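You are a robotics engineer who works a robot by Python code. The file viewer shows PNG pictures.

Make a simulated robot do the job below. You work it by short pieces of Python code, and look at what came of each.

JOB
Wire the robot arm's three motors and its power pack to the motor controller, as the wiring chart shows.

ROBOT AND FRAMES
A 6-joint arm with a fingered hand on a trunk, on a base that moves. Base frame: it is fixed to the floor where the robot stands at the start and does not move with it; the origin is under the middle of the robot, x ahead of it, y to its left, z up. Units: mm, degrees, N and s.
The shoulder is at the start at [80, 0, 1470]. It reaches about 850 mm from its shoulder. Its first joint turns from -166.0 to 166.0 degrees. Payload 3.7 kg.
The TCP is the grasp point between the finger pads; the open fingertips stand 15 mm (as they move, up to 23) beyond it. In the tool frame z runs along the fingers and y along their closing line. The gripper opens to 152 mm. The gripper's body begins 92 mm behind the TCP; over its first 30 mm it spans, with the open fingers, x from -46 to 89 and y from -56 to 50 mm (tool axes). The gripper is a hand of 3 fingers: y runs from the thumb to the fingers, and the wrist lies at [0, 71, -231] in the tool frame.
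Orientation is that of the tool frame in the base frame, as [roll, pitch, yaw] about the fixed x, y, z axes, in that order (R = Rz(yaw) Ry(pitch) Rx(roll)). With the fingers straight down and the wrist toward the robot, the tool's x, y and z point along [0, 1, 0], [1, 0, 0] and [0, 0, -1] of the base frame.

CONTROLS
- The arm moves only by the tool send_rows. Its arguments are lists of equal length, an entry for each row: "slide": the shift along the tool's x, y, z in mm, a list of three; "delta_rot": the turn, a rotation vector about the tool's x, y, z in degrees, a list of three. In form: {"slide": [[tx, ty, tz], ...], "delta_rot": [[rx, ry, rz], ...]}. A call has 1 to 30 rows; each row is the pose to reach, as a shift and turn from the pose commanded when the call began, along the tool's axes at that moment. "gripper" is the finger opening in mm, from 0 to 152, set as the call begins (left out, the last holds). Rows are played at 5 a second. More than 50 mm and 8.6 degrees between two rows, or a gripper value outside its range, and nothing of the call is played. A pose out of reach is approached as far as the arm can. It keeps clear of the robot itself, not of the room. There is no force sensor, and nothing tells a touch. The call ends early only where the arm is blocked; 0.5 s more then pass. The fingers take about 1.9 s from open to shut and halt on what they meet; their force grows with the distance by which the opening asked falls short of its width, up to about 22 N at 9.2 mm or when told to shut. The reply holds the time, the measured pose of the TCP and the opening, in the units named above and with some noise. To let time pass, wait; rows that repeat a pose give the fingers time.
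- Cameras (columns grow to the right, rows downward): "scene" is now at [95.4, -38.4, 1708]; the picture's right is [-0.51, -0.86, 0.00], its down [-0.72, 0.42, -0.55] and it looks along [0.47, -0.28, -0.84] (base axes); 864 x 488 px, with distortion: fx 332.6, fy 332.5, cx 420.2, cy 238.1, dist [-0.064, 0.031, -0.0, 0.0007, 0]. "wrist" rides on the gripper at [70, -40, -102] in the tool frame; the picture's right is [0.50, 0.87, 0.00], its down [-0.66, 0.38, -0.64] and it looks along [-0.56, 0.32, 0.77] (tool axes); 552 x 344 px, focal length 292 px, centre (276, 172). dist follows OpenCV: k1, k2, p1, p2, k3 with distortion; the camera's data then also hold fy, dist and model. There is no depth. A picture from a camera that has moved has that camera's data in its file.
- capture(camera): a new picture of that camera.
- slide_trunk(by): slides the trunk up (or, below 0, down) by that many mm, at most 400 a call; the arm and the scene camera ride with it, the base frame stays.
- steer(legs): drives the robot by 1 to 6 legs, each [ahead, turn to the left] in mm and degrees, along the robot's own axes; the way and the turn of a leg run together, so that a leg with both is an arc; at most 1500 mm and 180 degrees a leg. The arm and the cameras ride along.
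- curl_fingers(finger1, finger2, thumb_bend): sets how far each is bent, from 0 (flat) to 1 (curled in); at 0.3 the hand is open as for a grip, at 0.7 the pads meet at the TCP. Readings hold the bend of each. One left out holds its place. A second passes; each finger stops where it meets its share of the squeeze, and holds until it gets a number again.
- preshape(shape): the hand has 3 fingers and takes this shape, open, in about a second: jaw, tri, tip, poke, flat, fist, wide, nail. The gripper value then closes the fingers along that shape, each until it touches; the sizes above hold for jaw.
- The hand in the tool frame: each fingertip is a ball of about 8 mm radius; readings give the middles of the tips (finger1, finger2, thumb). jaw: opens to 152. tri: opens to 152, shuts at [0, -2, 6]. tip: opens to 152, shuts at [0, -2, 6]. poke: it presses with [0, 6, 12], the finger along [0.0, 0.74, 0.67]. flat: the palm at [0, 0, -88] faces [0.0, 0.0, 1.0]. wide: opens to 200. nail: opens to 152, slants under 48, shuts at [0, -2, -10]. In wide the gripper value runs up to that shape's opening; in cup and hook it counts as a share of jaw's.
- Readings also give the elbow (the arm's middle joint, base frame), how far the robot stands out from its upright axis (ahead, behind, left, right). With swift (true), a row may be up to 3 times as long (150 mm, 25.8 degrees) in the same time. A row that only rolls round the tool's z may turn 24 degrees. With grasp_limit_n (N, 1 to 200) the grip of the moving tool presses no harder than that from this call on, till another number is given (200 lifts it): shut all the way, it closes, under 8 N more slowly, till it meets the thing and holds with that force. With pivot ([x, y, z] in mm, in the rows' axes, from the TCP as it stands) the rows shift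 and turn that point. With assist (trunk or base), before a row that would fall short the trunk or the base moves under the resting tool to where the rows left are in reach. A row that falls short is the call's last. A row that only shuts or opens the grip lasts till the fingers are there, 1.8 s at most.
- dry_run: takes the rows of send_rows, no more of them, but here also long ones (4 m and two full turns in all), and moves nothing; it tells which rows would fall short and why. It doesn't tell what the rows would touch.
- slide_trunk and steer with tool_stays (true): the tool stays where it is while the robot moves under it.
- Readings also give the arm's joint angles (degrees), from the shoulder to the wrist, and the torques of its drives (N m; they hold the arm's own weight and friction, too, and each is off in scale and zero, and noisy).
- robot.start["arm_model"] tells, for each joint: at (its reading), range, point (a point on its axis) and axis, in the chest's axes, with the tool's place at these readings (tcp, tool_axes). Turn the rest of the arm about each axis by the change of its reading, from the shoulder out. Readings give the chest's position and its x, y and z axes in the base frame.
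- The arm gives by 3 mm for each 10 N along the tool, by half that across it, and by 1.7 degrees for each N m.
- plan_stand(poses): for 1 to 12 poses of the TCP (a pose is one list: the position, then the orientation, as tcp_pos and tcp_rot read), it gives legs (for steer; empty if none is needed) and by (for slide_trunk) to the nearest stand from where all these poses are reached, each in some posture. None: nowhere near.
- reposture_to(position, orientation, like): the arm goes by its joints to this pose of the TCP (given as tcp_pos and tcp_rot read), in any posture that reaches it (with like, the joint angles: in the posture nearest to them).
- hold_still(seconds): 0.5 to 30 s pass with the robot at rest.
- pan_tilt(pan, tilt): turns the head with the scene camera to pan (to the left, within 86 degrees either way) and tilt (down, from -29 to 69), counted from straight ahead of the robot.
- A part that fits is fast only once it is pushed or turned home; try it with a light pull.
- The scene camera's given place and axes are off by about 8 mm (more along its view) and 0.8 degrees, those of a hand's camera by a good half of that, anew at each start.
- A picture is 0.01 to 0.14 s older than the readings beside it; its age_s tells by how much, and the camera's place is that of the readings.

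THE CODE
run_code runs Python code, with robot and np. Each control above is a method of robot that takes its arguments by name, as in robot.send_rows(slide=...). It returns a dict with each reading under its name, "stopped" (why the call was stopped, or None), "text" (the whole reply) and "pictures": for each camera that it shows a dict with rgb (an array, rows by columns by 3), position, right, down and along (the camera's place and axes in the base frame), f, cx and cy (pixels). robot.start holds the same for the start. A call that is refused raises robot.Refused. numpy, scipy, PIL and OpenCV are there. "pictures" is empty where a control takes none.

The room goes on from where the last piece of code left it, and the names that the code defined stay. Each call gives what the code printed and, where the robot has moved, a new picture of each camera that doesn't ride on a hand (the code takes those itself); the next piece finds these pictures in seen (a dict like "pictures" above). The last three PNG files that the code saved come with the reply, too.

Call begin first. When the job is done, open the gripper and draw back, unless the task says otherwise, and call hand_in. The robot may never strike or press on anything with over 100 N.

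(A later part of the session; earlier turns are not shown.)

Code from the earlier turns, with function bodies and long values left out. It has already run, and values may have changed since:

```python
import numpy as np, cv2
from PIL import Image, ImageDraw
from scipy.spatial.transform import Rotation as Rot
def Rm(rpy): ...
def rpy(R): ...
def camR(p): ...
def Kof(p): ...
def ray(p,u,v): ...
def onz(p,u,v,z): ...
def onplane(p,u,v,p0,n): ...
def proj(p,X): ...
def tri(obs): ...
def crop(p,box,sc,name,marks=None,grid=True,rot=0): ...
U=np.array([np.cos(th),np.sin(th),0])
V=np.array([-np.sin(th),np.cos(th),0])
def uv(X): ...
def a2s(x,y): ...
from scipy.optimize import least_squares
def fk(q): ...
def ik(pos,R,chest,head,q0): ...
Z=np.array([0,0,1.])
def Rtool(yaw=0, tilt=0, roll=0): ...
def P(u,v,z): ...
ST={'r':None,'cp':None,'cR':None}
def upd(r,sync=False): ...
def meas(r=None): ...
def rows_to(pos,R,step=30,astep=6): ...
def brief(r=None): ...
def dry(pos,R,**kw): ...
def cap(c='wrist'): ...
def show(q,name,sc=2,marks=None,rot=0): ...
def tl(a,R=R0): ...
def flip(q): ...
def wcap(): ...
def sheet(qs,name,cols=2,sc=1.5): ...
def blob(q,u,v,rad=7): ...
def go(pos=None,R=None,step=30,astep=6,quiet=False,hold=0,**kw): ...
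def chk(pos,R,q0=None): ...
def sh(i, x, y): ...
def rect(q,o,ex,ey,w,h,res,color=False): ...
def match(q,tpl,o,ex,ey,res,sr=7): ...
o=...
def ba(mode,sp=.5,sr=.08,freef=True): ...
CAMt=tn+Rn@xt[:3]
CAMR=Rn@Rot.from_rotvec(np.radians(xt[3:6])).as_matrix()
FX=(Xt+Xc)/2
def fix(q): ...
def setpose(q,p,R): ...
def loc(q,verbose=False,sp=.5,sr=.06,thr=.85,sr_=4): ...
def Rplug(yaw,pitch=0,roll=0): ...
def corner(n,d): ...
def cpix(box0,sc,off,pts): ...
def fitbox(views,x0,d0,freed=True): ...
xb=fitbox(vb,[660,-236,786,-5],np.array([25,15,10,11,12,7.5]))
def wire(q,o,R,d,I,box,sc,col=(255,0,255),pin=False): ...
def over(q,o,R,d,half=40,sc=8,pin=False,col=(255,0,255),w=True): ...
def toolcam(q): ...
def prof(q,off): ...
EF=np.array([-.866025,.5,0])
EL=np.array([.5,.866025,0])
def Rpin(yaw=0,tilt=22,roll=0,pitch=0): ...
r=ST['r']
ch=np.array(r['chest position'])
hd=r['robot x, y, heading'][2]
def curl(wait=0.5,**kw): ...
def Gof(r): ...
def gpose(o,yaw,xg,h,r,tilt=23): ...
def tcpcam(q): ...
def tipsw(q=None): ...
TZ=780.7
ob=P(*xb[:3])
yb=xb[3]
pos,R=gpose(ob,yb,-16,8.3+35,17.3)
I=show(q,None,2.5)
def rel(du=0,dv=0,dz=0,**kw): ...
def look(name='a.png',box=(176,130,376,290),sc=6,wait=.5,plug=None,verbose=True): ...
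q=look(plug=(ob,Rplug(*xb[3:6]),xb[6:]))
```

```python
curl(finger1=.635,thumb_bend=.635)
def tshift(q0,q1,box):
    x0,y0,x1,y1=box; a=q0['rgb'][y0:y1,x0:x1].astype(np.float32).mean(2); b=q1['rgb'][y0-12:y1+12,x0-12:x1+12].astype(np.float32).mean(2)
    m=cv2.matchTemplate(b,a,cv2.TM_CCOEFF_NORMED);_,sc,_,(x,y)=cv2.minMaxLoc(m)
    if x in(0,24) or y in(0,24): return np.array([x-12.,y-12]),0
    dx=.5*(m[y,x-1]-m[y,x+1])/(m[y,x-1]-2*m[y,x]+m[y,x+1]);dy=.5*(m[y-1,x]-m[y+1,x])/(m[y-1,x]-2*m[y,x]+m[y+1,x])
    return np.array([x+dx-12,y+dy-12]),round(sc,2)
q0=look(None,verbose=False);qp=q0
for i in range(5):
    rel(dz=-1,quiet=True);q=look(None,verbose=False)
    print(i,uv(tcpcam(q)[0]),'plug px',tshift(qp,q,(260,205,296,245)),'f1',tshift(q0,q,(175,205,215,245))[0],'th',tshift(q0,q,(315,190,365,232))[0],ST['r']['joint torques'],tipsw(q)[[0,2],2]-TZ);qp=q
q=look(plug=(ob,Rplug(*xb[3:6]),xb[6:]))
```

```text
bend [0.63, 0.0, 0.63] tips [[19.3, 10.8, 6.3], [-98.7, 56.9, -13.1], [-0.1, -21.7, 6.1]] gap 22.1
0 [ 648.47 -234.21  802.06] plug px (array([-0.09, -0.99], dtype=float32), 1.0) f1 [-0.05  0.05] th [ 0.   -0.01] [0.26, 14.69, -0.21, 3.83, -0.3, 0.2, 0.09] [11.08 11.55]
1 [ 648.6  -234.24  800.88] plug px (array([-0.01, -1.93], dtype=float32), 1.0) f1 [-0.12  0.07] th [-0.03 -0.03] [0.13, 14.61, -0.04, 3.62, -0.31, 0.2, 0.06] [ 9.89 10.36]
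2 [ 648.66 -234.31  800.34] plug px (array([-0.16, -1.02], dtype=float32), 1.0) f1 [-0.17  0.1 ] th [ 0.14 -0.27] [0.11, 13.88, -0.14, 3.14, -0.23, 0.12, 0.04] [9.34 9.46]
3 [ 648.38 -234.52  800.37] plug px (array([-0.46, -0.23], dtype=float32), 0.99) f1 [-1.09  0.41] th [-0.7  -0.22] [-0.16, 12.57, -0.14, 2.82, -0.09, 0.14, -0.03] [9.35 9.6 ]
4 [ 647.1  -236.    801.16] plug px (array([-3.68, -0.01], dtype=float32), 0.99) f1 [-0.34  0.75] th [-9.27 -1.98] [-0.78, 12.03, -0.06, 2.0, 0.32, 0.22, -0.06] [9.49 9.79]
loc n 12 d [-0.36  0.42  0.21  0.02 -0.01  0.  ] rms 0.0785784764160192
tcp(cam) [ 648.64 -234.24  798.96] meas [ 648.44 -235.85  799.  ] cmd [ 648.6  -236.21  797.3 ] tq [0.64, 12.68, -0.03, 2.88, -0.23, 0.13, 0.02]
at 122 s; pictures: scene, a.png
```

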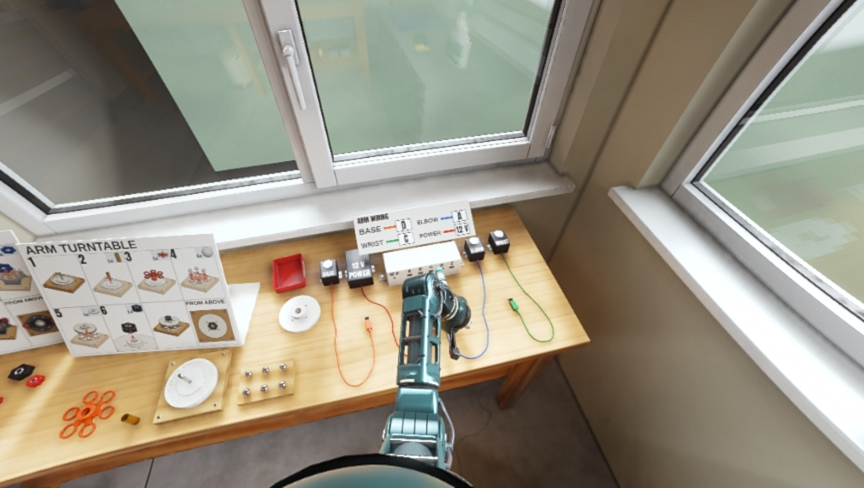

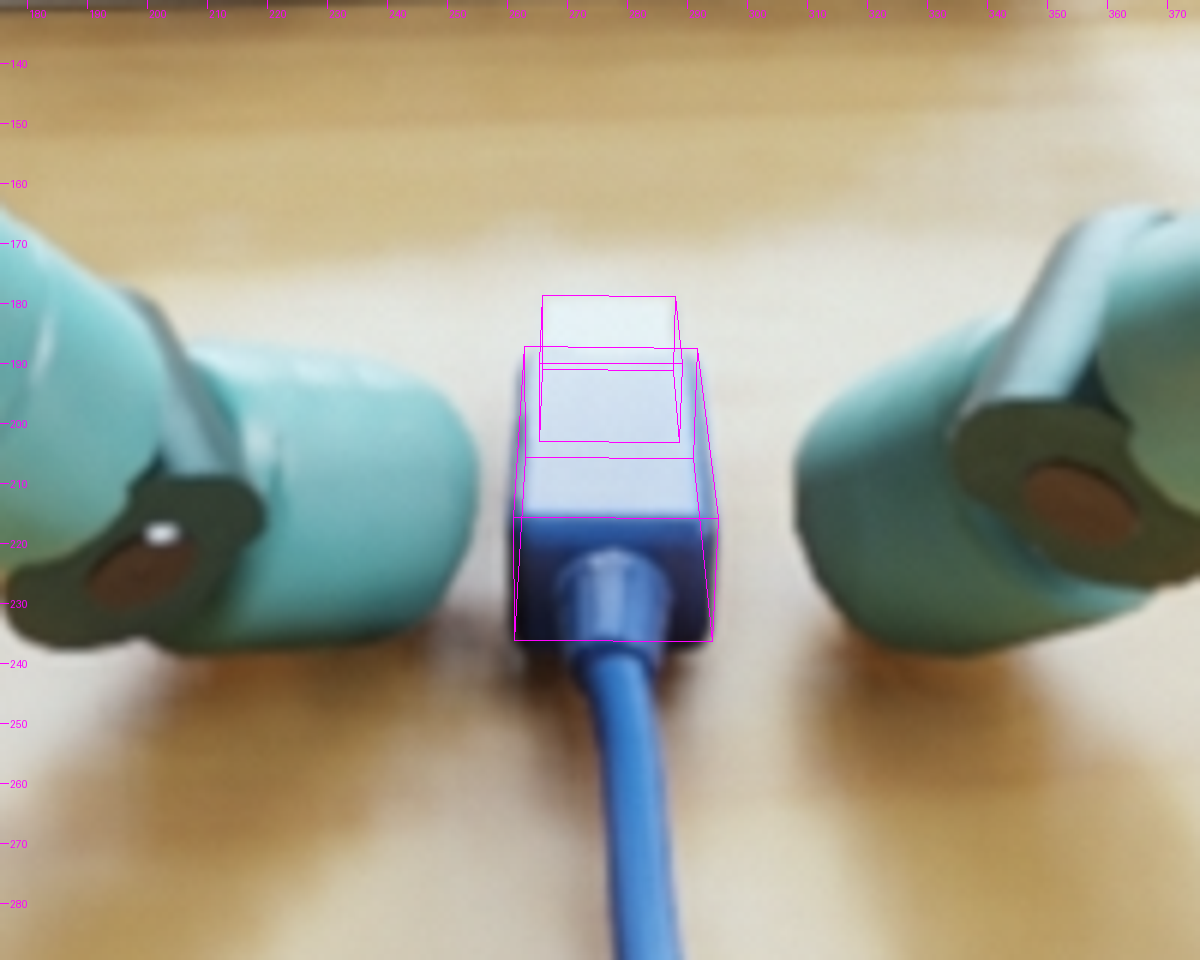

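```python
rel(dz=3,quiet=True);rel(dz=-.7,quiet=True)
qs=[look(None)]
for b in (.655,.675,.70):
    curl(finger1=b,thumb_bend=b,wait=0);qs.append(look(None))
def zs(qs,name='a.png',box=(206,150,346,260),sc=5,cols=2):
    ims=[np.array(crop(q,box,sc,None)) for q in qs]
    while len(ims)%cols: ims.append(np.zeros_like(ims[0]))
    Image.fromarray(np.vstack([np.hstack(ims[i:i+cols]) for i in range(0,len(ims),cols)])).save(name)
zs(qs)
```

```text
loc n 12 d [ 0.17 -0.07  0.08  0.05  0.08 -0.01] rms 0.07465625283186277
tcp(cam) [ 648.   -234.7   800.43] meas [ 647.65 -235.98  800.5 ] cmd [ 648.6  -236.21  799.6 ] tq [-0.03, 13.67, -0.22, 3.12, -0.14, 0.05, -0.03]
bend [0.67, 0.0, 0.63] tips [[14.2, 7.8, 5.3], [-98.7, 56.9, -13.1], [0.0, -21.2, 5.0]] gap 16.7
loc n 12 d [ 0.18  0.56 -0.35  0.01  0.08 -0.01] rms 0.06866284098999541
tcp(cam) [ 648.34 -234.7   799.84] meas [ 648.44 -237.21  800.6 ] cmd [ 648.6  -236.21  799.6 ] tq [0.25, 14.78, -0.24, 3.65, -0.29, 0.18, 0.08]
bend [0.65, 0.0, 0.67] tips [[14.0, 8.2, 8.5], [-98.7, 56.9, -13.1], [0.2, -13.7, 5.5]] gap 11.2
loc n 12 d [-0.17  0.42  0.06  0.05  0.08 -0.01] rms 0.0738171234865906
tcp(cam) [ 648.14 -234.53  800.42] meas [ 648.87 -236.55  800.4 ] cmd [ 648.6  -236.21  799.6 ] tq [0.32, 13.8, -0.16, 3.34, -0.27, 0.13, 0.07]
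bend [0.63, 0.0, 0.68] tips [[16.8, 9.2, 10.2], [-98.7, 56.9, -13.1], [0.0, -12.2, 6.2]] gap 11.4
loc n 12 d [0.25 0.52 0.07 0.07 0.03 0.04] rms 0.050695994492747844
tcp(cam) [ 648.04 -235.04  803.53] meas [ 648.38 -237.01  803.5 ] cmd [ 648.6  -236.21  799.6 ] tq [0.06, 10.72, -0.05, 1.79, 0.05, -0.08, -0.18]
at 129 s; pictures: scene, a.png
```

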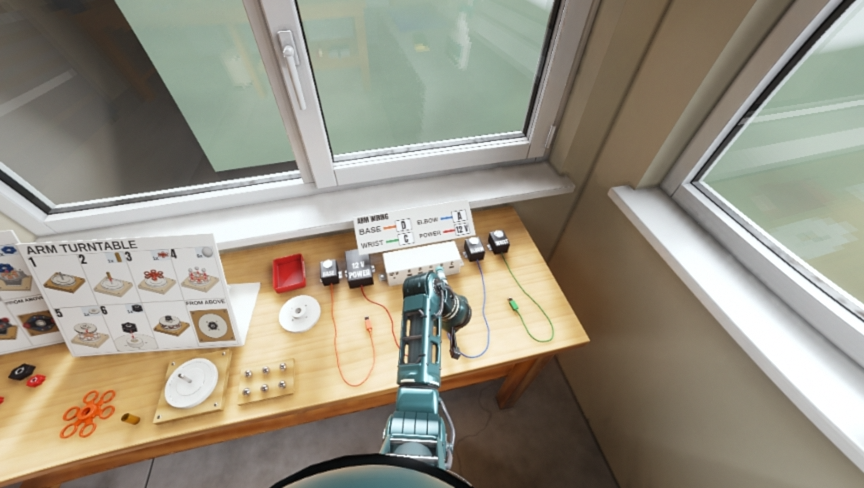

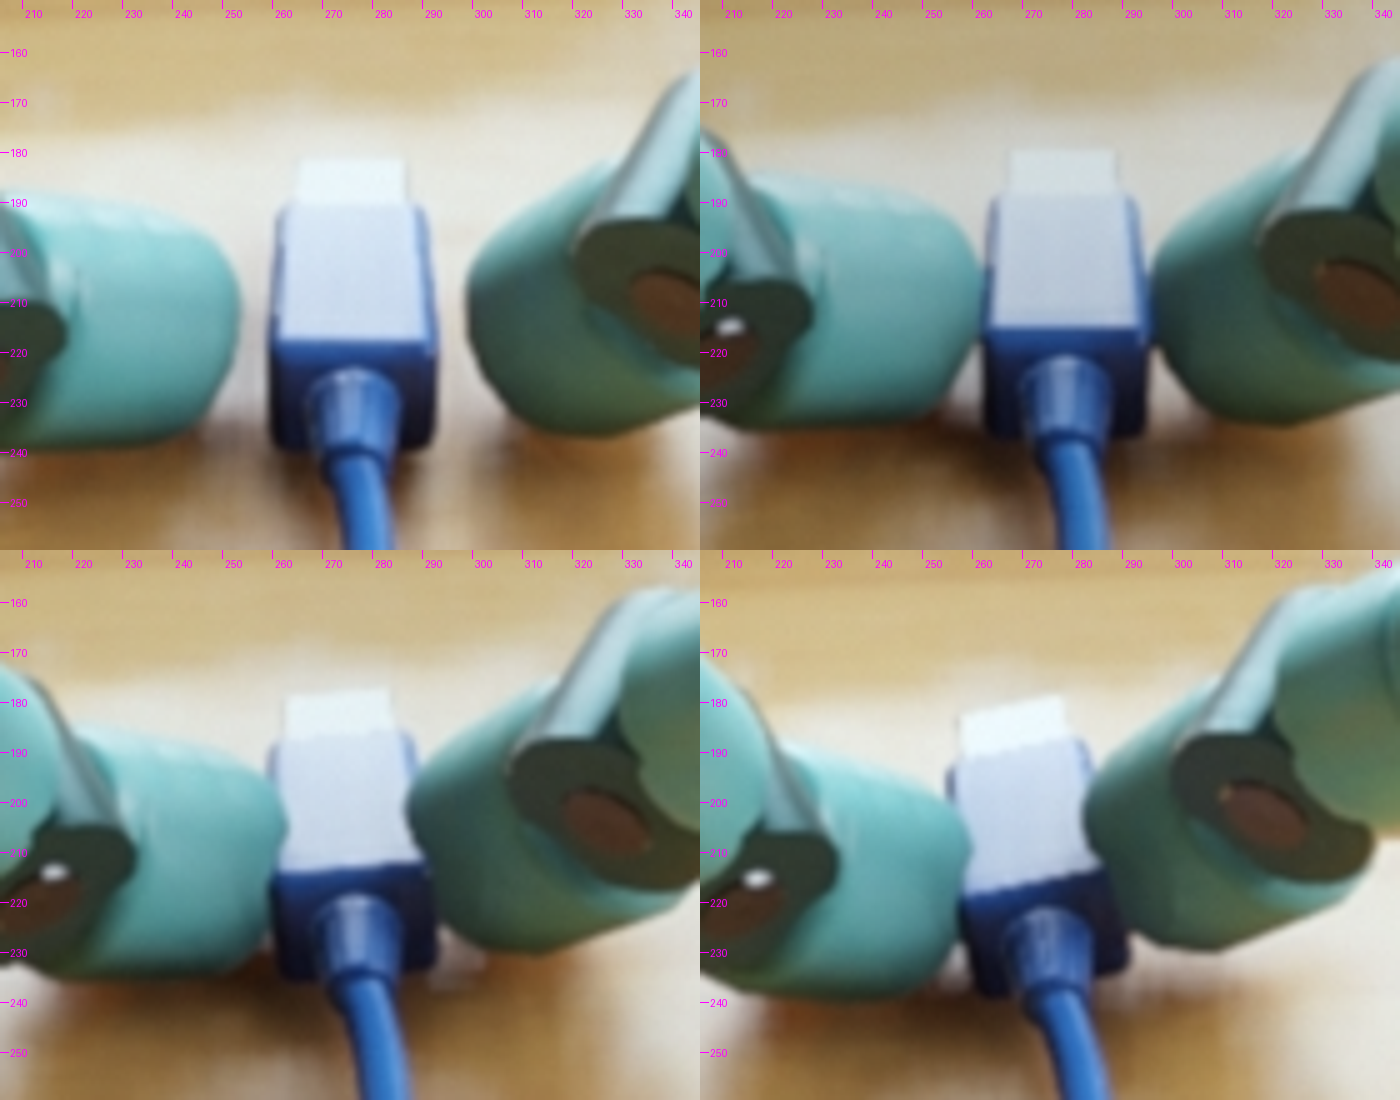

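```python
curl(finger1=.68,thumb_bend=.672,wait=0);qs=[look(None)]
rel(dz=4,step=2,quiet=True);qs.append(look(None))
rel(dz=10,step=3,quiet=True);qs.append(look(None));print(ST['r']['fingertips'])
rel(dz=15,step=4,quiet=True);qs.append(look(None,wait=1.5));print(ST['r']['fingertips'])
zs(qs)
```

```text
bend [0.67, 0.0, 0.67] tips [[12.6, 7.1, 7.2], [-98.7, 56.9, -13.1], [0.0, -19.1, 9.0]] gap 13.8
loc n 12 d [-0.4   0.45 -0.76  0.04  0.07  0.02] rms 0.06313749268022563
tcp(cam) [ 647.32 -235.28  802.3 ] meas [ 647.71 -237.22  803.6 ] cmd [ 648.6  -236.21  799.6 ] tq [-0.23, 12.21, -0.08, 2.23, 0.1, 0.21, -0.02]
loc n 12 d [ 0.03  0.72 -0.02  0.05  0.03 -0.01] rms 0.054732228575499205
tcp(cam) [ 648.79 -234.36  803.54] meas [ 649.35 -236.09  803.2 ] cmd [ 648.6  -236.21  803.6 ] tq [0.2, 15.0, -0.1, 3.77, -0.3, 0.2, 0.06]
loc n 14 d [-0.05  0.59  0.29  0.01 -0.02 -0.01] rms 0.05286255178124161
tcp(cam) [ 648.98 -234.55  813.49] meas [ 648.6  -237.05  814.2 ] cmd [ 648.6  -236.21  813.6 ] tq [0.3, 15.02, 0.04, 3.61, -0.31, 0.23, 0.1]
[[11.6, 7.2, 3.7], [-98.7, 56.9, -13.1], [0.0, -19.1, 9.0]]
loc n 14 d [ 0.2   0.08  0.4   0.03 -0.02 -0.04] rms 0.0724753610974106
tcp(cam) [ 648.59 -233.87  828.78] meas [ 649.51 -234.9   828.1 ] cmd [ 648.6  -236.21  828.6 ] tq [0.37, 14.82, -0.14, 3.74, -0.29, 0.22, 0.05]
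[[11.6, 7.2, 3.7], [-98.7, 56.9, -13.1], [0.0, -19.1, 9.0]]
at 137 s; pictures: scene, a.png
```

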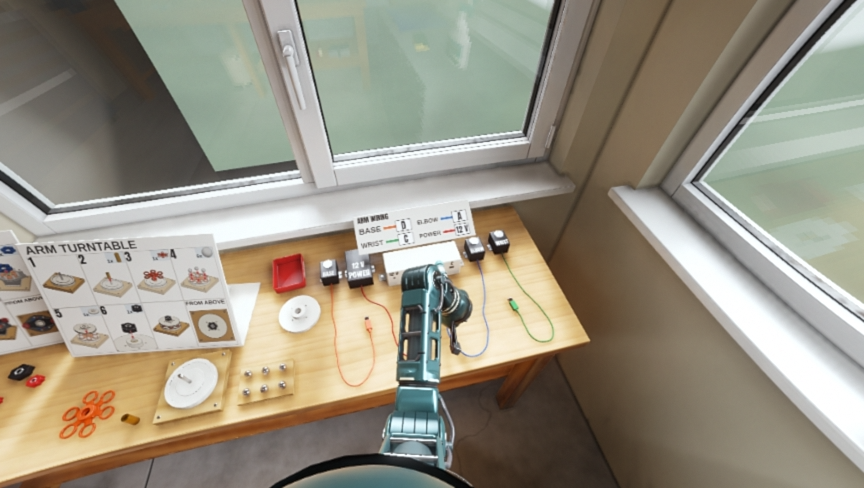

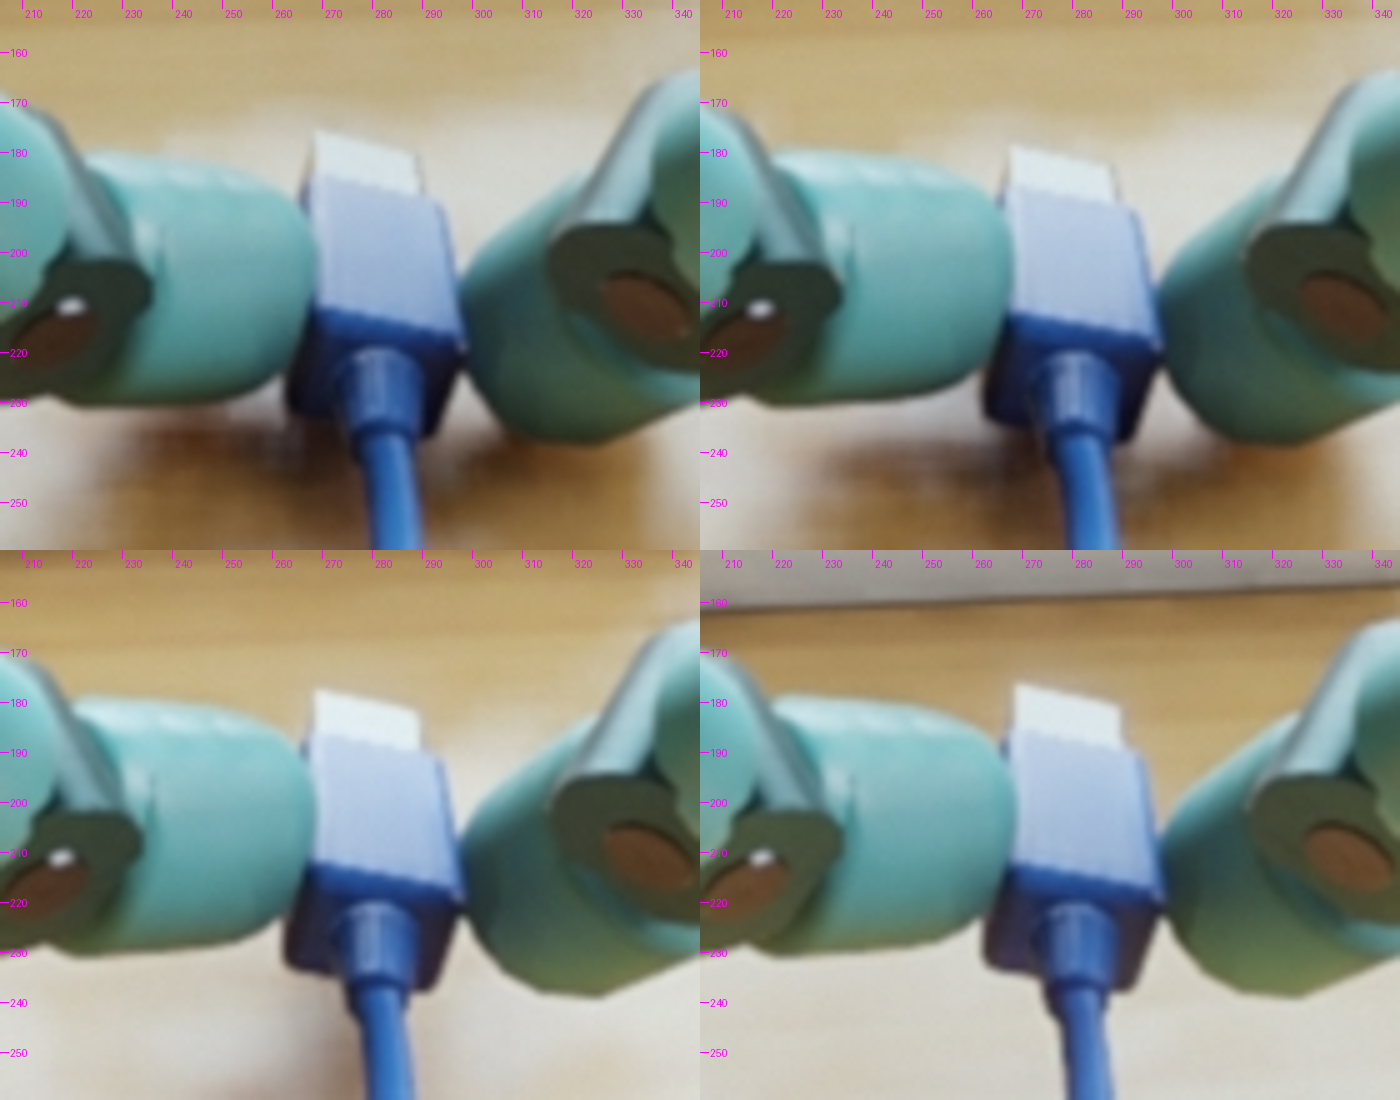

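```python
rel(dz=-23,step=6,quiet=True)
qs=[look(None)]
for b in (.678,.684):
    curl(thumb_bend=b,wait=0);qs.append(look(None));print(ST['r']['fingertips'])
qs.append(look(None,wait=2));print(ST['r']['fingertips'])
zs(qs)
```

```text
loc n 13 d [ 0.27  0.19 -0.08  0.04  0.05 -0.04] rms 0.05854551169264706
tcp(cam) [ 648.7  -233.91  806.6 ] meas [ 648.05 -235.23  807.  ] cmd [ 648.6  -236.21  805.6 ] tq [0.38, 14.78, -0.03, 3.88, -0.31, 0.21, 0.06]
bend [0.69, 0.0, 0.66] tips [[12.4, 6.9, 0.4], [-98.7, 56.9, -13.1], [0.3, -24.1, 9.8]] gap 18.6
loc n 13 d [ 0.18  0.19 -0.07  0.07  0.03 -0.04] rms 0.056324497976308056
tcp(cam) [ 648.75 -233.98  806.72] meas [ 648.17 -235.3   807.1 ] cmd [ 648.6  -236.21  805.6 ] tq [0.15, 14.64, -0.07, 3.74, -0.29, 0.21, 0.07]
[[12.4, 6.9, 0.4], [-98.7, 56.9, -13.1], [0.6, -14.6, 7.2]]
bend [0.7, 0.0, 0.68] tips [[12.4, 6.9, 0.4], [-98.7, 56.9, -13.1], [-0.3, -11.7, 7.1]] gap 8.0
loc n 13 d [ 0.25  0.16 -0.08  0.07  0.03 -0.04] rms 0.057659886290275665
tcp(cam) [ 648.72 -233.97  806.7 ] meas [ 648.08 -235.33  807.1 ] cmd [ 648.6  -236.21  805.6 ] tq [0.3, 14.69, -0.1, 3.66, -0.29, 0.19, 0.06]
[[12.4, 6.9, 0.4], [-98.7, 56.9, -13.1], [-0.3, -11.7, 7.1]]
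loc n 13 d [ 0.26  0.15 -0.08  0.07  0.03 -0.04] rms 0.05794758260700418
tcp(cam) [ 648.72 -233.97  806.71] meas [ 648.08 -235.33  807.1 ] cmd [ 648.6  -236.21  805.6 ] tq [0.29, 14.85, -0.06, 3.64, -0.29, 0.2, 0.04]
[[12.4, 6.9, 0.4], [-98.7, 56.9, -13.1], [-0.3, -11.7, 7.1]]
at 144 s; pictures: scene, a.png
```

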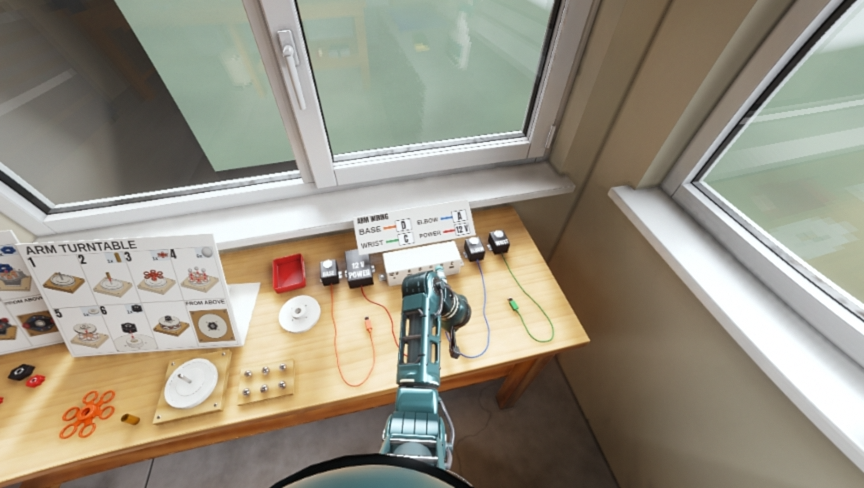

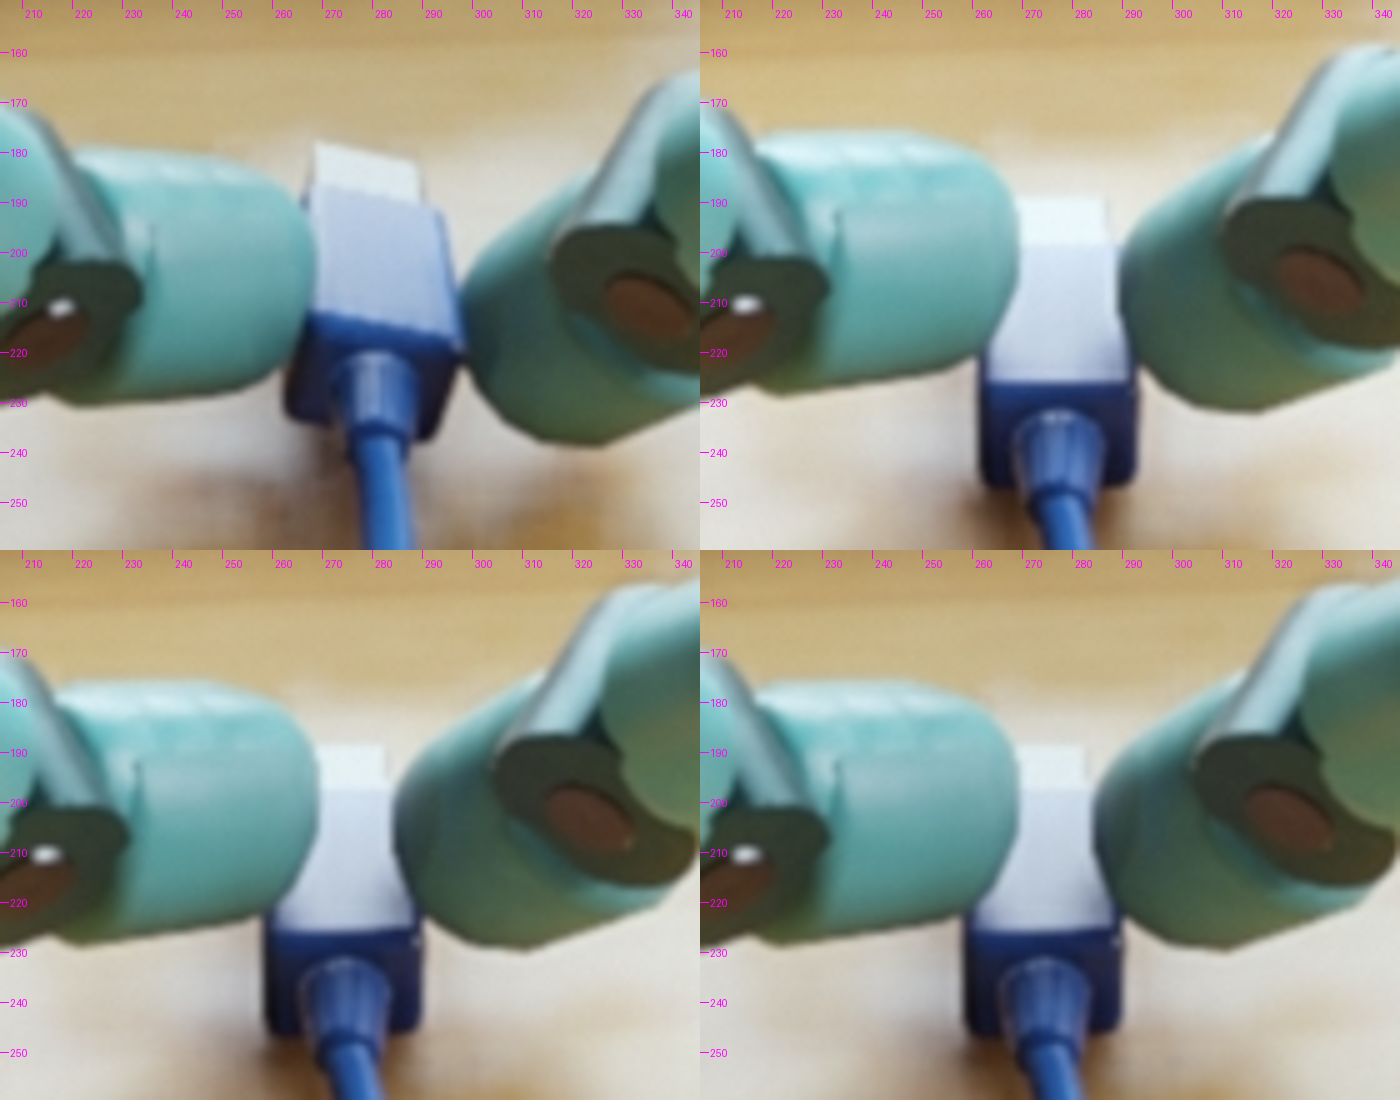

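```python
curl(finger1=.6,thumb_bend=.6);curl(finger1=.632,thumb_bend=.632)
rel(dz=-5.6,step=2,quiet=True)
q=look('a.png',plug=(ob,Rplug(*xb[3:6]),xb[6:]))
```

```text
bend [0.6, 0.0, 0.6] tips [[22.7, 12.9, 6.0], [-98.7, 56.9, -13.1], [-0.2, -27.0, 6.4]] gap 31.5
bend [0.63, 0.0, 0.63] tips [[18.1, 10.6, 5.3], [-98.7, 56.9, -13.1], [0.0, -21.6, 6.5]] gap 22.8
loc n 12 d [-0.61  0.83  0.04  0.    0.02 -0.02] rms 0.0543362797386122
tcp(cam) [ 649.22 -234.03  800.69] meas [ 650.4  -236.09  801.8 ] cmd [ 648.6  -236.21  800.  ] tq [0.23, 14.51, 0.09, 3.85, -0.31, 0.18, 0.07]
at 148 s; pictures: scene, a.png
```

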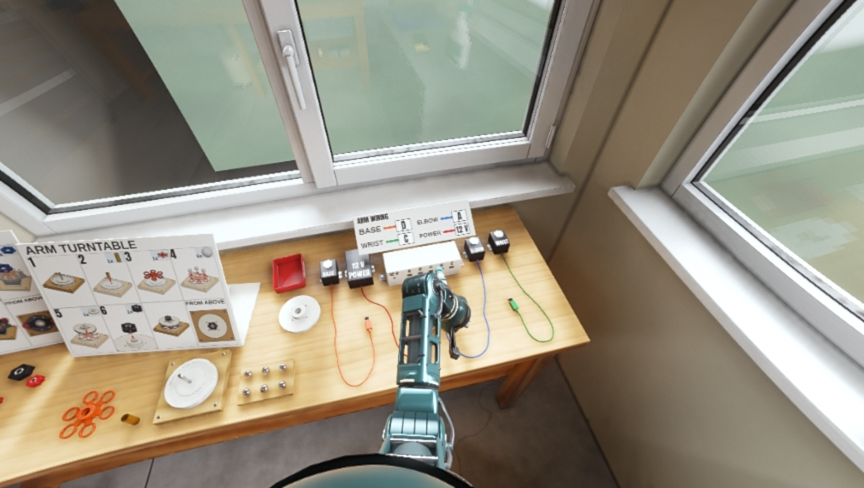

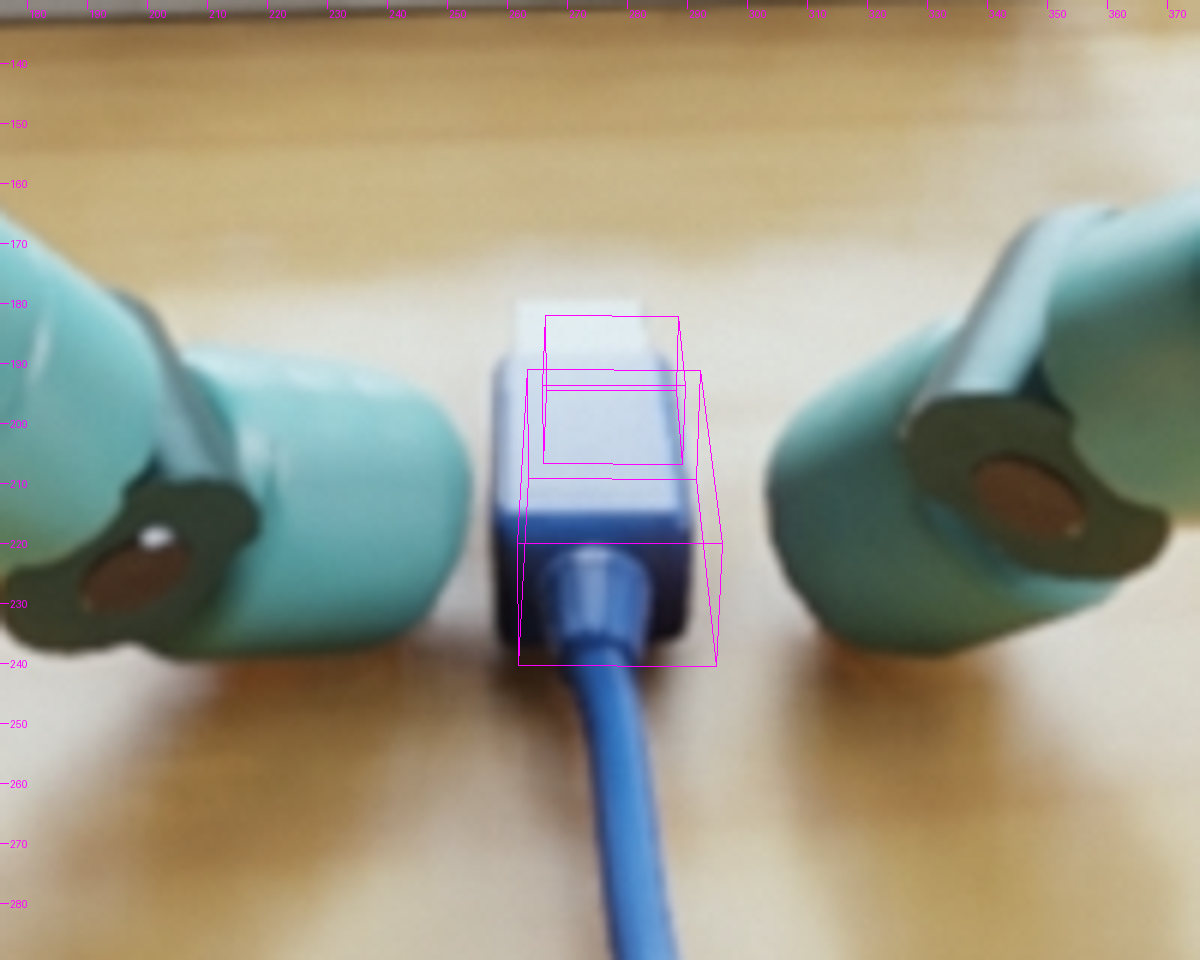

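```python
rel(3,1.6,0.5,quiet=True);rel(dz=-1.1,quiet=True)
qs=[look(None)]
curl(finger1=.68,thumb_bend=.678,wait=0);qs.append(look(None,wait=1));print(ST['r']['fingertips'])
rel(dz=6,step=2,quiet=True);qs.append(look(None))
rel(dz=25,step=4,quiet=True);qs.append(look(None,wait=1.5));print(ST['r']['fingertips'])
zs(qs)
```

```text
loc n 12 d [-0.38  0.06  0.03 -0.    0.   -0.01] rms 0.05551494126008627
tcp(cam) [ 652.74 -232.61  800.49] meas [ 653.   -233.63  800.5 ] cmd [ 651.6  -234.61  799.4 ] tq [0.34, 14.93, -0.03, 3.69, -0.31, 0.19, 0.07]
bend [0.66, 0.0, 0.68] tips [[13.2, 8.7, 8.2], [-98.7, 56.9, -13.1], [-0.2, -14.0, 7.3]] gap 11.4
loc n 12 d [-0.33  0.04  0.18 -0.01  0.02 -0.01] rms 0.05181244611643248
tcp(cam) [ 652.53 -232.71  800.91] meas [ 652.71 -233.72  800.8 ] cmd [ 651.6  -234.61  799.4 ] tq [0.09, 14.42, 0.05, 3.4, -0.21, 0.21, 0.08]
[[13.2, 8.7, 8.2], [-98.7, 56.9, -13.1], [-0.2, -14.0, 7.3]]
loc n 12 d [ 0.12  0.43  0.25  0.07  0.07 -0.02] rms 0.0702731398091813
tcp(cam) [ 650.82 -233.25  805.18] meas [ 651.01 -235.7   804.7 ] cmd [ 651.6  -234.61  805.4 ] tq [0.28, 15.09, -0.06, 3.7, -0.32, 0.22, 0.08]
loc n 15 d [-0.56  0.38  0.3   0.01  0.01  0.01] rms 0.05789332519543025
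tcp(cam) [ 651.91 -232.59  830.39] meas [ 652.52 -233.78  830.4 ] cmd [ 651.6  -234.61  830.4 ] tq [0.31, 14.87, 0.07, 3.62, -0.31, 0.23, 0.08]
[[13.2, 8.7, 8.2], [-98.7, 56.9, -13.1], [-0.2, -14.0, 7.3]]
at 156 s; pictures: scene, a.png
```

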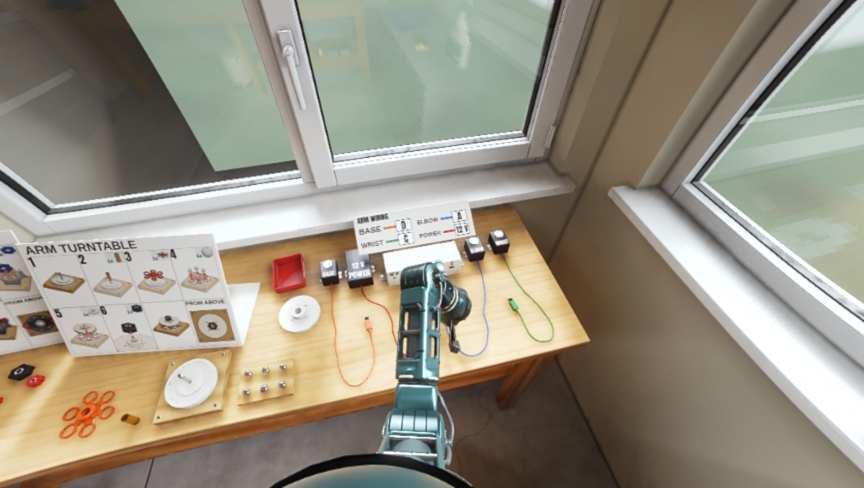

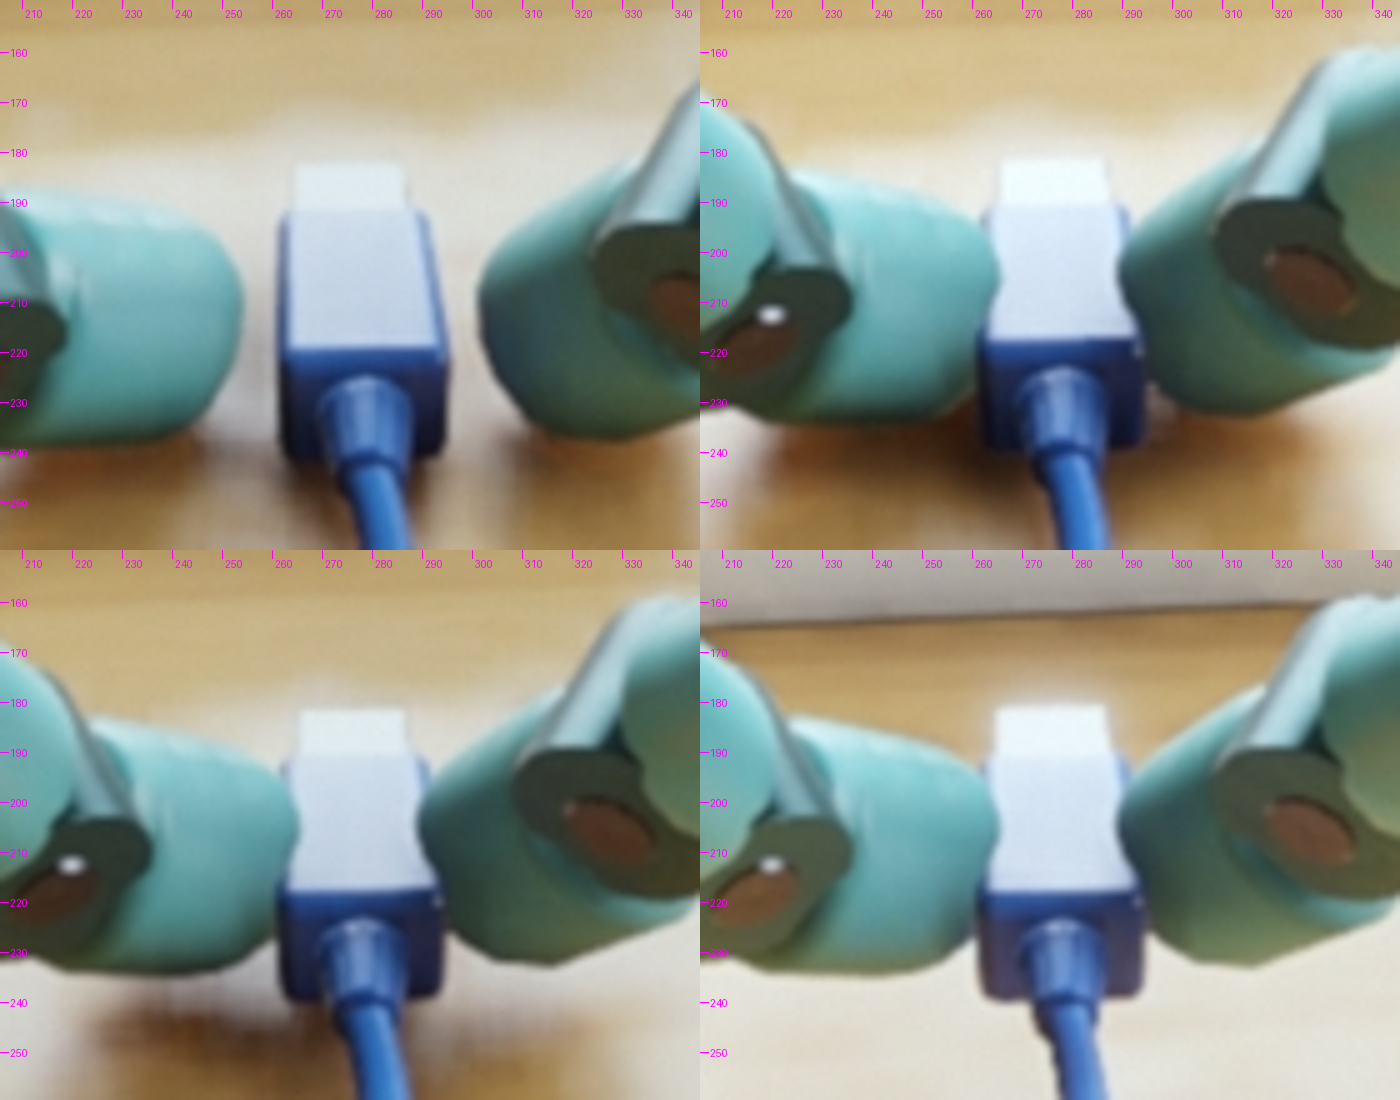

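```python
from scipy.ndimage import map_coordinates
DM=np.array([24.5,14.2,10.5,12.2,11.7,7.5])
def edges_of(d):
    L,W,H,l,w,h=d
    return {'tip':([l,w/2-1.5,h/2],[l,-w/2+1.5,h/2]),'nl':([l-1.5,w/2,h/2],[5,w/2,h/2]),'nr':([l-1.5,-w/2,h/2],[5,-w/2,h/2]),
     'bl':([-L,W/2-1.5,-H/2],[-L,W/2-3.5,-H/2]),'br':([-L,-W/2+1.5,-H/2],[-L,-W/2+3.5,-H/2]),
     'rl':([-L,W/2,-H/2+1.5],[-L,W/2,-.5]),'rr':([-L,-W/2,-H/2+1.5],[-L,-W/2,-.5]),'rt':([-L+.5,W/2-2,H/2],[-L+.5,-W/2+2,H/2])}
def edge_meas(q,o,R,E,sr=2.5,ns=4):
    im=q['rgb'].astype(float);out=[]
    for k,(a,b) in E.items():
        a=np.array(a,float);b=np.array(b,float);pa,pb=proj(q,[o+R@a,o+R@b]);t=(pb-pa)/np.linalg.norm(pb-pa);n=np.array([-t[1],t[0]])
        for s in np.linspace(0,1,ns):
            X=a+(b-a)*s;c=proj(q,o+R@X)[0];ds=np.arange(-sr-.5,sr+.51,.1)
            pr=np.mean([[map_coordinates(im[...,ch],[c[1]+ds*n[1]+e*t[1],c[0]+ds*n[0]+e*t[0]],order=3,prefilter=False) for ch in range(3)] for e in(-.7,0,.7)],0)
            g=np.linalg.norm(pr[:,10:]-pr[:,:-10],axis=0);i=g.argmax()
            if 0<i<len(g)-1: out.append((k,X,c+n*ds[i+5],n,g[i],ds[i+5]))
    return out
def fitplug(q,o,R,E,sig=(3,3,3,5,5,5),it=3,sr=2.5,verbose=True,Rs=None):
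    # sig: prior sd for shift along the axes Rs (default plug axes) and roll,pitch,yaw in plug axes
    x=np.zeros(6);Rs=R if Rs is None else Rs
    def pose(x): return o+Rs@x[:3],R@Rot.from_rotvec(np.radians(x[3:])).as_matrix()
    for i in range(it):
        M=edge_meas(q,*pose(x),E,sr if i==0 else 1.8)
        Xs=np.array([m[1] for m in M]);C=np.array([m[2] for m in M]);N=np.array([m[3] for m in M]);Wt=np.array([min(1,m[4]/15) for m in M])
        def f(x):
            oo,RR=pose(x);return np.r_[((proj(q,oo+Xs@RR.T)-C)*N).sum(1)/.4*Wt,x/np.array(sig)]
        s=least_squares(f,x,loss='soft_l1');x=s.x
    if verbose:
        e=s.fun[:-6]*.4/Wt;print('fit',x,{k:(round(float(np.mean([e[i] for i,m in enumerate(M) if m[0]==k])),2),int(np.mean([m[4] for m in M if m[0]==k]))) for k in dict.fromkeys(m[0] for m in M)})
    return pose(x)
def pinfo(o,R,d=DM):
    a=Rot.from_matrix(np.array([U,V,Z])@R).as_euler('ZYX',degrees=True); return 'front %s tip %s yaw,pitch,roll %s'%(uv(o),uv(o+R[:,0]*d[3]),a)
EM=edges_of(DM)
o1,R1=fitplug(q0,P(xb[0],xb[1],TZ+DM[2]/2),Rplug(yb),EM,sig=(3,3,.1,.3,.3,3));print(pinfo(o1,R1))
o1,R1=fitplug(qs[0],P(xb[0]+3,xb[1]+1.8,TZ+DM[2]/2),Rplug(yb),EM,sig=(3,3,.1,.3,.3,3));print(pinfo(o1,R1))
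o1,R1=fitplug(qs[1],o1,R1,EM,sig=(3,3,.2,2,2,3));print(pinfo(o1,R1))
def tocam(q,o,R): return camR(q).T@(o-q['position']),camR(q).T@R
def fromcam(q,oc,Rc): return q['position']+camR(q)@oc,camR(q)@Rc
IH=tocam(qs[1],o1,R1)
def track(q,E=None,sig=(1.5,1.5,.2,3,3,3),verbose=True):
    o,R=fromcam(q,*IH); v=o-q['position'];v/=np.linalg.norm(v);a=np.cross(v,Z);a/=np.linalg.norm(a)
    return fitplug(q,o,R,E or EM,sig=sig,Rs=np.array([a,np.cross(v,a),v]).T,verbose=verbose)
o2,R2=track(qs[3]);print(pinfo(o2,R2));IH=tocam(qs[3],o2,R2)
Image.fromarray(np.hstack([over(qs[1],o1,R1,DM,40,9),over(qs[3],o2,R2,DM,40,9)])).save('a.png')
```

```text
fit [-0.48  0.59  0.01 -0.01  0.42  0.76] {'tip': (0.03, 9), 'nr': (0.03, 15), 'bl': (-0.48, 13), 'br': (0.28, 41), 'rl': (-0.2, 83), 'rr': (0.2, 103), 'rt': (1.13, 84)}
front [ 658.5  -235.64  785.96] tip [ 670.65 -236.74  785.87] yaw,pitch,roll [-5.17  0.42 -0.01]
fit [-0.21  0.62 -0.02 -0.02  1.01  1.64] {'tip': (-0.01, 13), 'nl': (0.83, 12), 'nr': (-0.74, 15), 'bl': (-0.68, 10), 'br': (0.36, 26), 'rl': (-0.14, 90), 'rr': (0.13, 101), 'rt': (0.7, 79)}
front [ 661.78 -233.84  785.93] tip [ 673.94 -234.76  785.72] yaw,pitch,roll [-4.29  1.01 -0.  ]
fit [ 1.5  -0.52 -0.    0.3   0.3  -0.87] {'tip': (0.22, 14), 'nl': (0.85, 17), 'nr': (-1.0, 15), 'bl': (-0.57, 10), 'br': (0.63, 18), 'rl': (-0.32, 13), 'rr': (0.22, 26), 'rt': (0.64, 90)}
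front [ 663.23 -234.47  785.91] tip [ 675.38 -235.57  785.63] yaw,pitch,roll [-5.16  1.31  0.28]
fit [-0.17 -0.23 -0.04 -0.98 -1.01  0.19] {'tip': (0.16, 34), 'nl': (0.15, 37), 'nr': (-0.15, 38), 'bl': (-0.35, 98), 'br': (0.28, 88), 'rl': (-0.22, 106), 'rr': (0.18, 92), 'rt': (0.69, 87)}
front [ 662.73 -234.19  815.62] tip [ 674.88 -235.24  815.57] yaw,pitch,roll [-4.95  0.24 -0.69]
at 156 s; pictures: a.png
```

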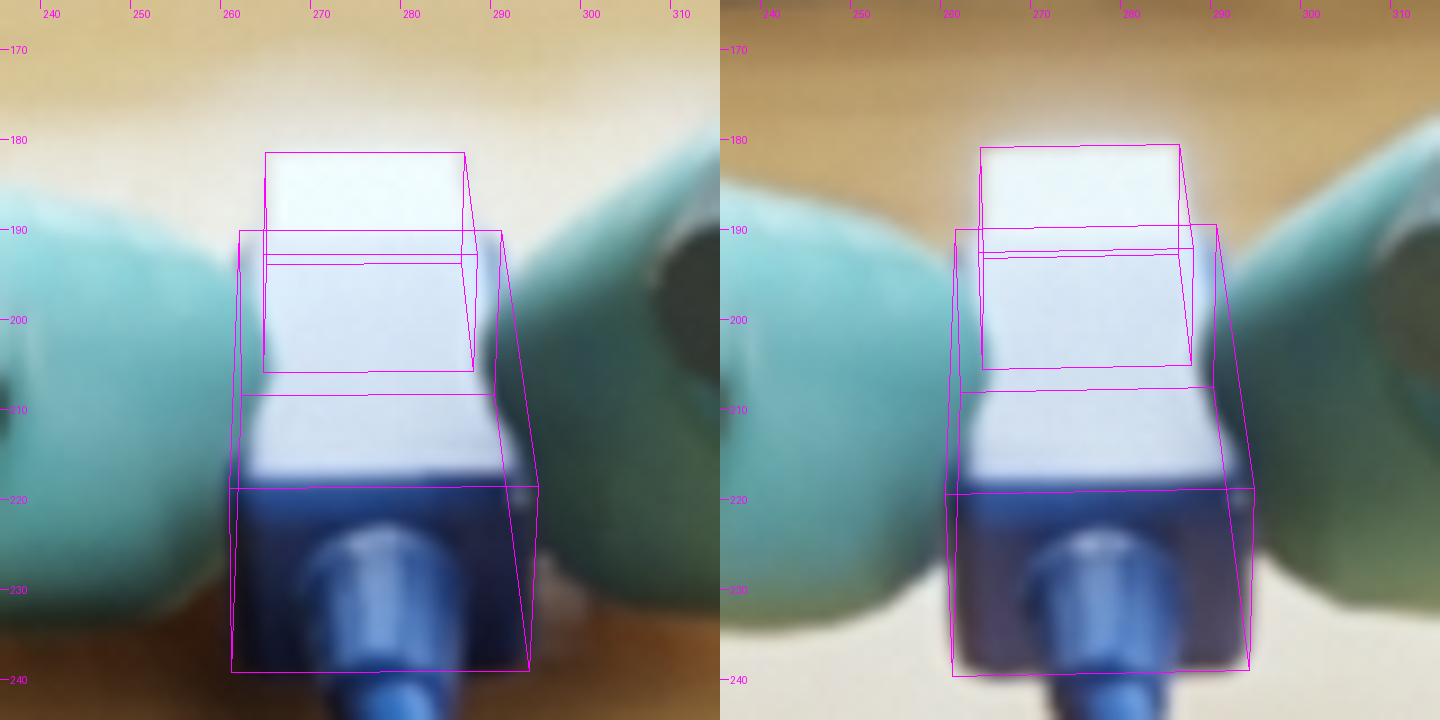

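```python
FU=780.8
SOCK={k:P(FU,uv(FX[i])[1],uv(FX[i])[2]) for i,k in enumerate(['12','A','B','C','D','E'])}
def place(o,R,tip,Rt=None,d=DM,**kw):
    dR=np.eye(3) if Rt is None else Rt@R.T
    t0=o+R[:,0]*d[3]
    return go(tip+dR@(ST['cp']-t0),dR@ST['cR'],**kw)
def sockmarks(q,k):
    s=SOCK[k]; return proj(q,[s+V*a+Z*b for a in(-6.5,6.5) for b in(-4.25,4.25)])
def view(k,name='a.png',box=(206,140,346,250),sc=9,E=None,d=DM,wait=.5,pin=False):
    global q,o,R
    q=look(None,wait=wait);o,R=track(q,E);print(pinfo(o,R,d),'tip-socket',uv(o+R[:,0]*d[3]-SOCK[k]))
    if name:
        I=crop(q,box,sc,None,marks=sockmarks(q,k) if not pin else proj(q,SOCK[k]));wire(q,o,R,d,I,box,sc,col=(0,255,0),pin=pin);I.save(name)
place(o2,R2,SOCK['A']-U*45+Z*5,Rplug(0,1,0),step=8,astep=2)
view('A',None)
place(o,R,SOCK['A']-U*10,Rplug(0,1,0),step=6,astep=2)
view('A');show(q,'b.png')
```

```text
t 158.8 uvz [ 713.37 -174.46  838.4 ] err [ 0.63  0.14 -1.03] rerr [-0.08 -0.11 -0.14] gap 11.3 q [3.6, 25.4, 0.0, 76.0, -33.4, -96.8, -64.1] stop None
loc n 10 d [-0.15 -0.02  0.39 -0.01 -0.01 -0.01] rms 0.06373920506342132
tcp(cam) [ 713.25 -174.07  839.2 ] meas [ 713.17 -174.83  838.6 ] cmd [ 712.75 -174.6   839.43] tq [0.17, 17.12, 0.04, 3.81, -0.34, 0.16, 0.1]
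fit [ 0.21  0.15  0.   -0.38  0.44 -0.49] {'tip': (0.17, 26), 'nl': (0.63, 36), 'nr': (-0.62, 34), 'bl': (-0.3, 65), 'br': (0.25, 54), 'rl': (-0.21, 69), 'rr': (0.24, 47), 'rt': (0.59, 77)}
front [ 723.86 -174.7   824.14] tip [ 736.06 -174.77  823.82] yaw,pitch,roll [-0.33  1.5  -0.32] tip-socket [-44.74  -1.73   4.51]
t 160.8 uvz [ 749.13 -172.85  834.  ] err [ 1.78  0.23 -0.72] rerr [-0.17 -0.23 -0.27] gap 11.3 q [3.1, 32.0, 0.0, 63.6, -32.7, -91.8, -60.2] stop None
loc n 6 d [-0.43 -0.08  0.56 -0.05 -0.    0.02] rms 0.047406814561238804
tcp(cam) [ 748.27 -171.91  834.75] meas [ 748.93 -173.23  834.1 ] cmd [ 747.35 -173.09  834.72] tq [0.26, 19.15, 0.09, 4.0, -0.3, 0.13, 0.09]
fit [ 0.2   0.08  0.02 -0.12  0.25 -0.46] {'tip': (0.16, 78), 'nl': (0.81, 40), 'nr': (-0.72, 77), 'bl': (-0.36, 46), 'br': (0.22, 39), 'rl': (-0.32, 41), 'rr': (0.33, 27), 'rt': (0.58, 79)}
front [ 759.08 -172.43  819.85] tip [ 771.28 -172.5   819.69] yaw,pitch,roll [-0.29  0.75  0.33] tip-socket [-9.52  0.55  0.38]
at 161 s; pictures: scene, a.png, b.png
```

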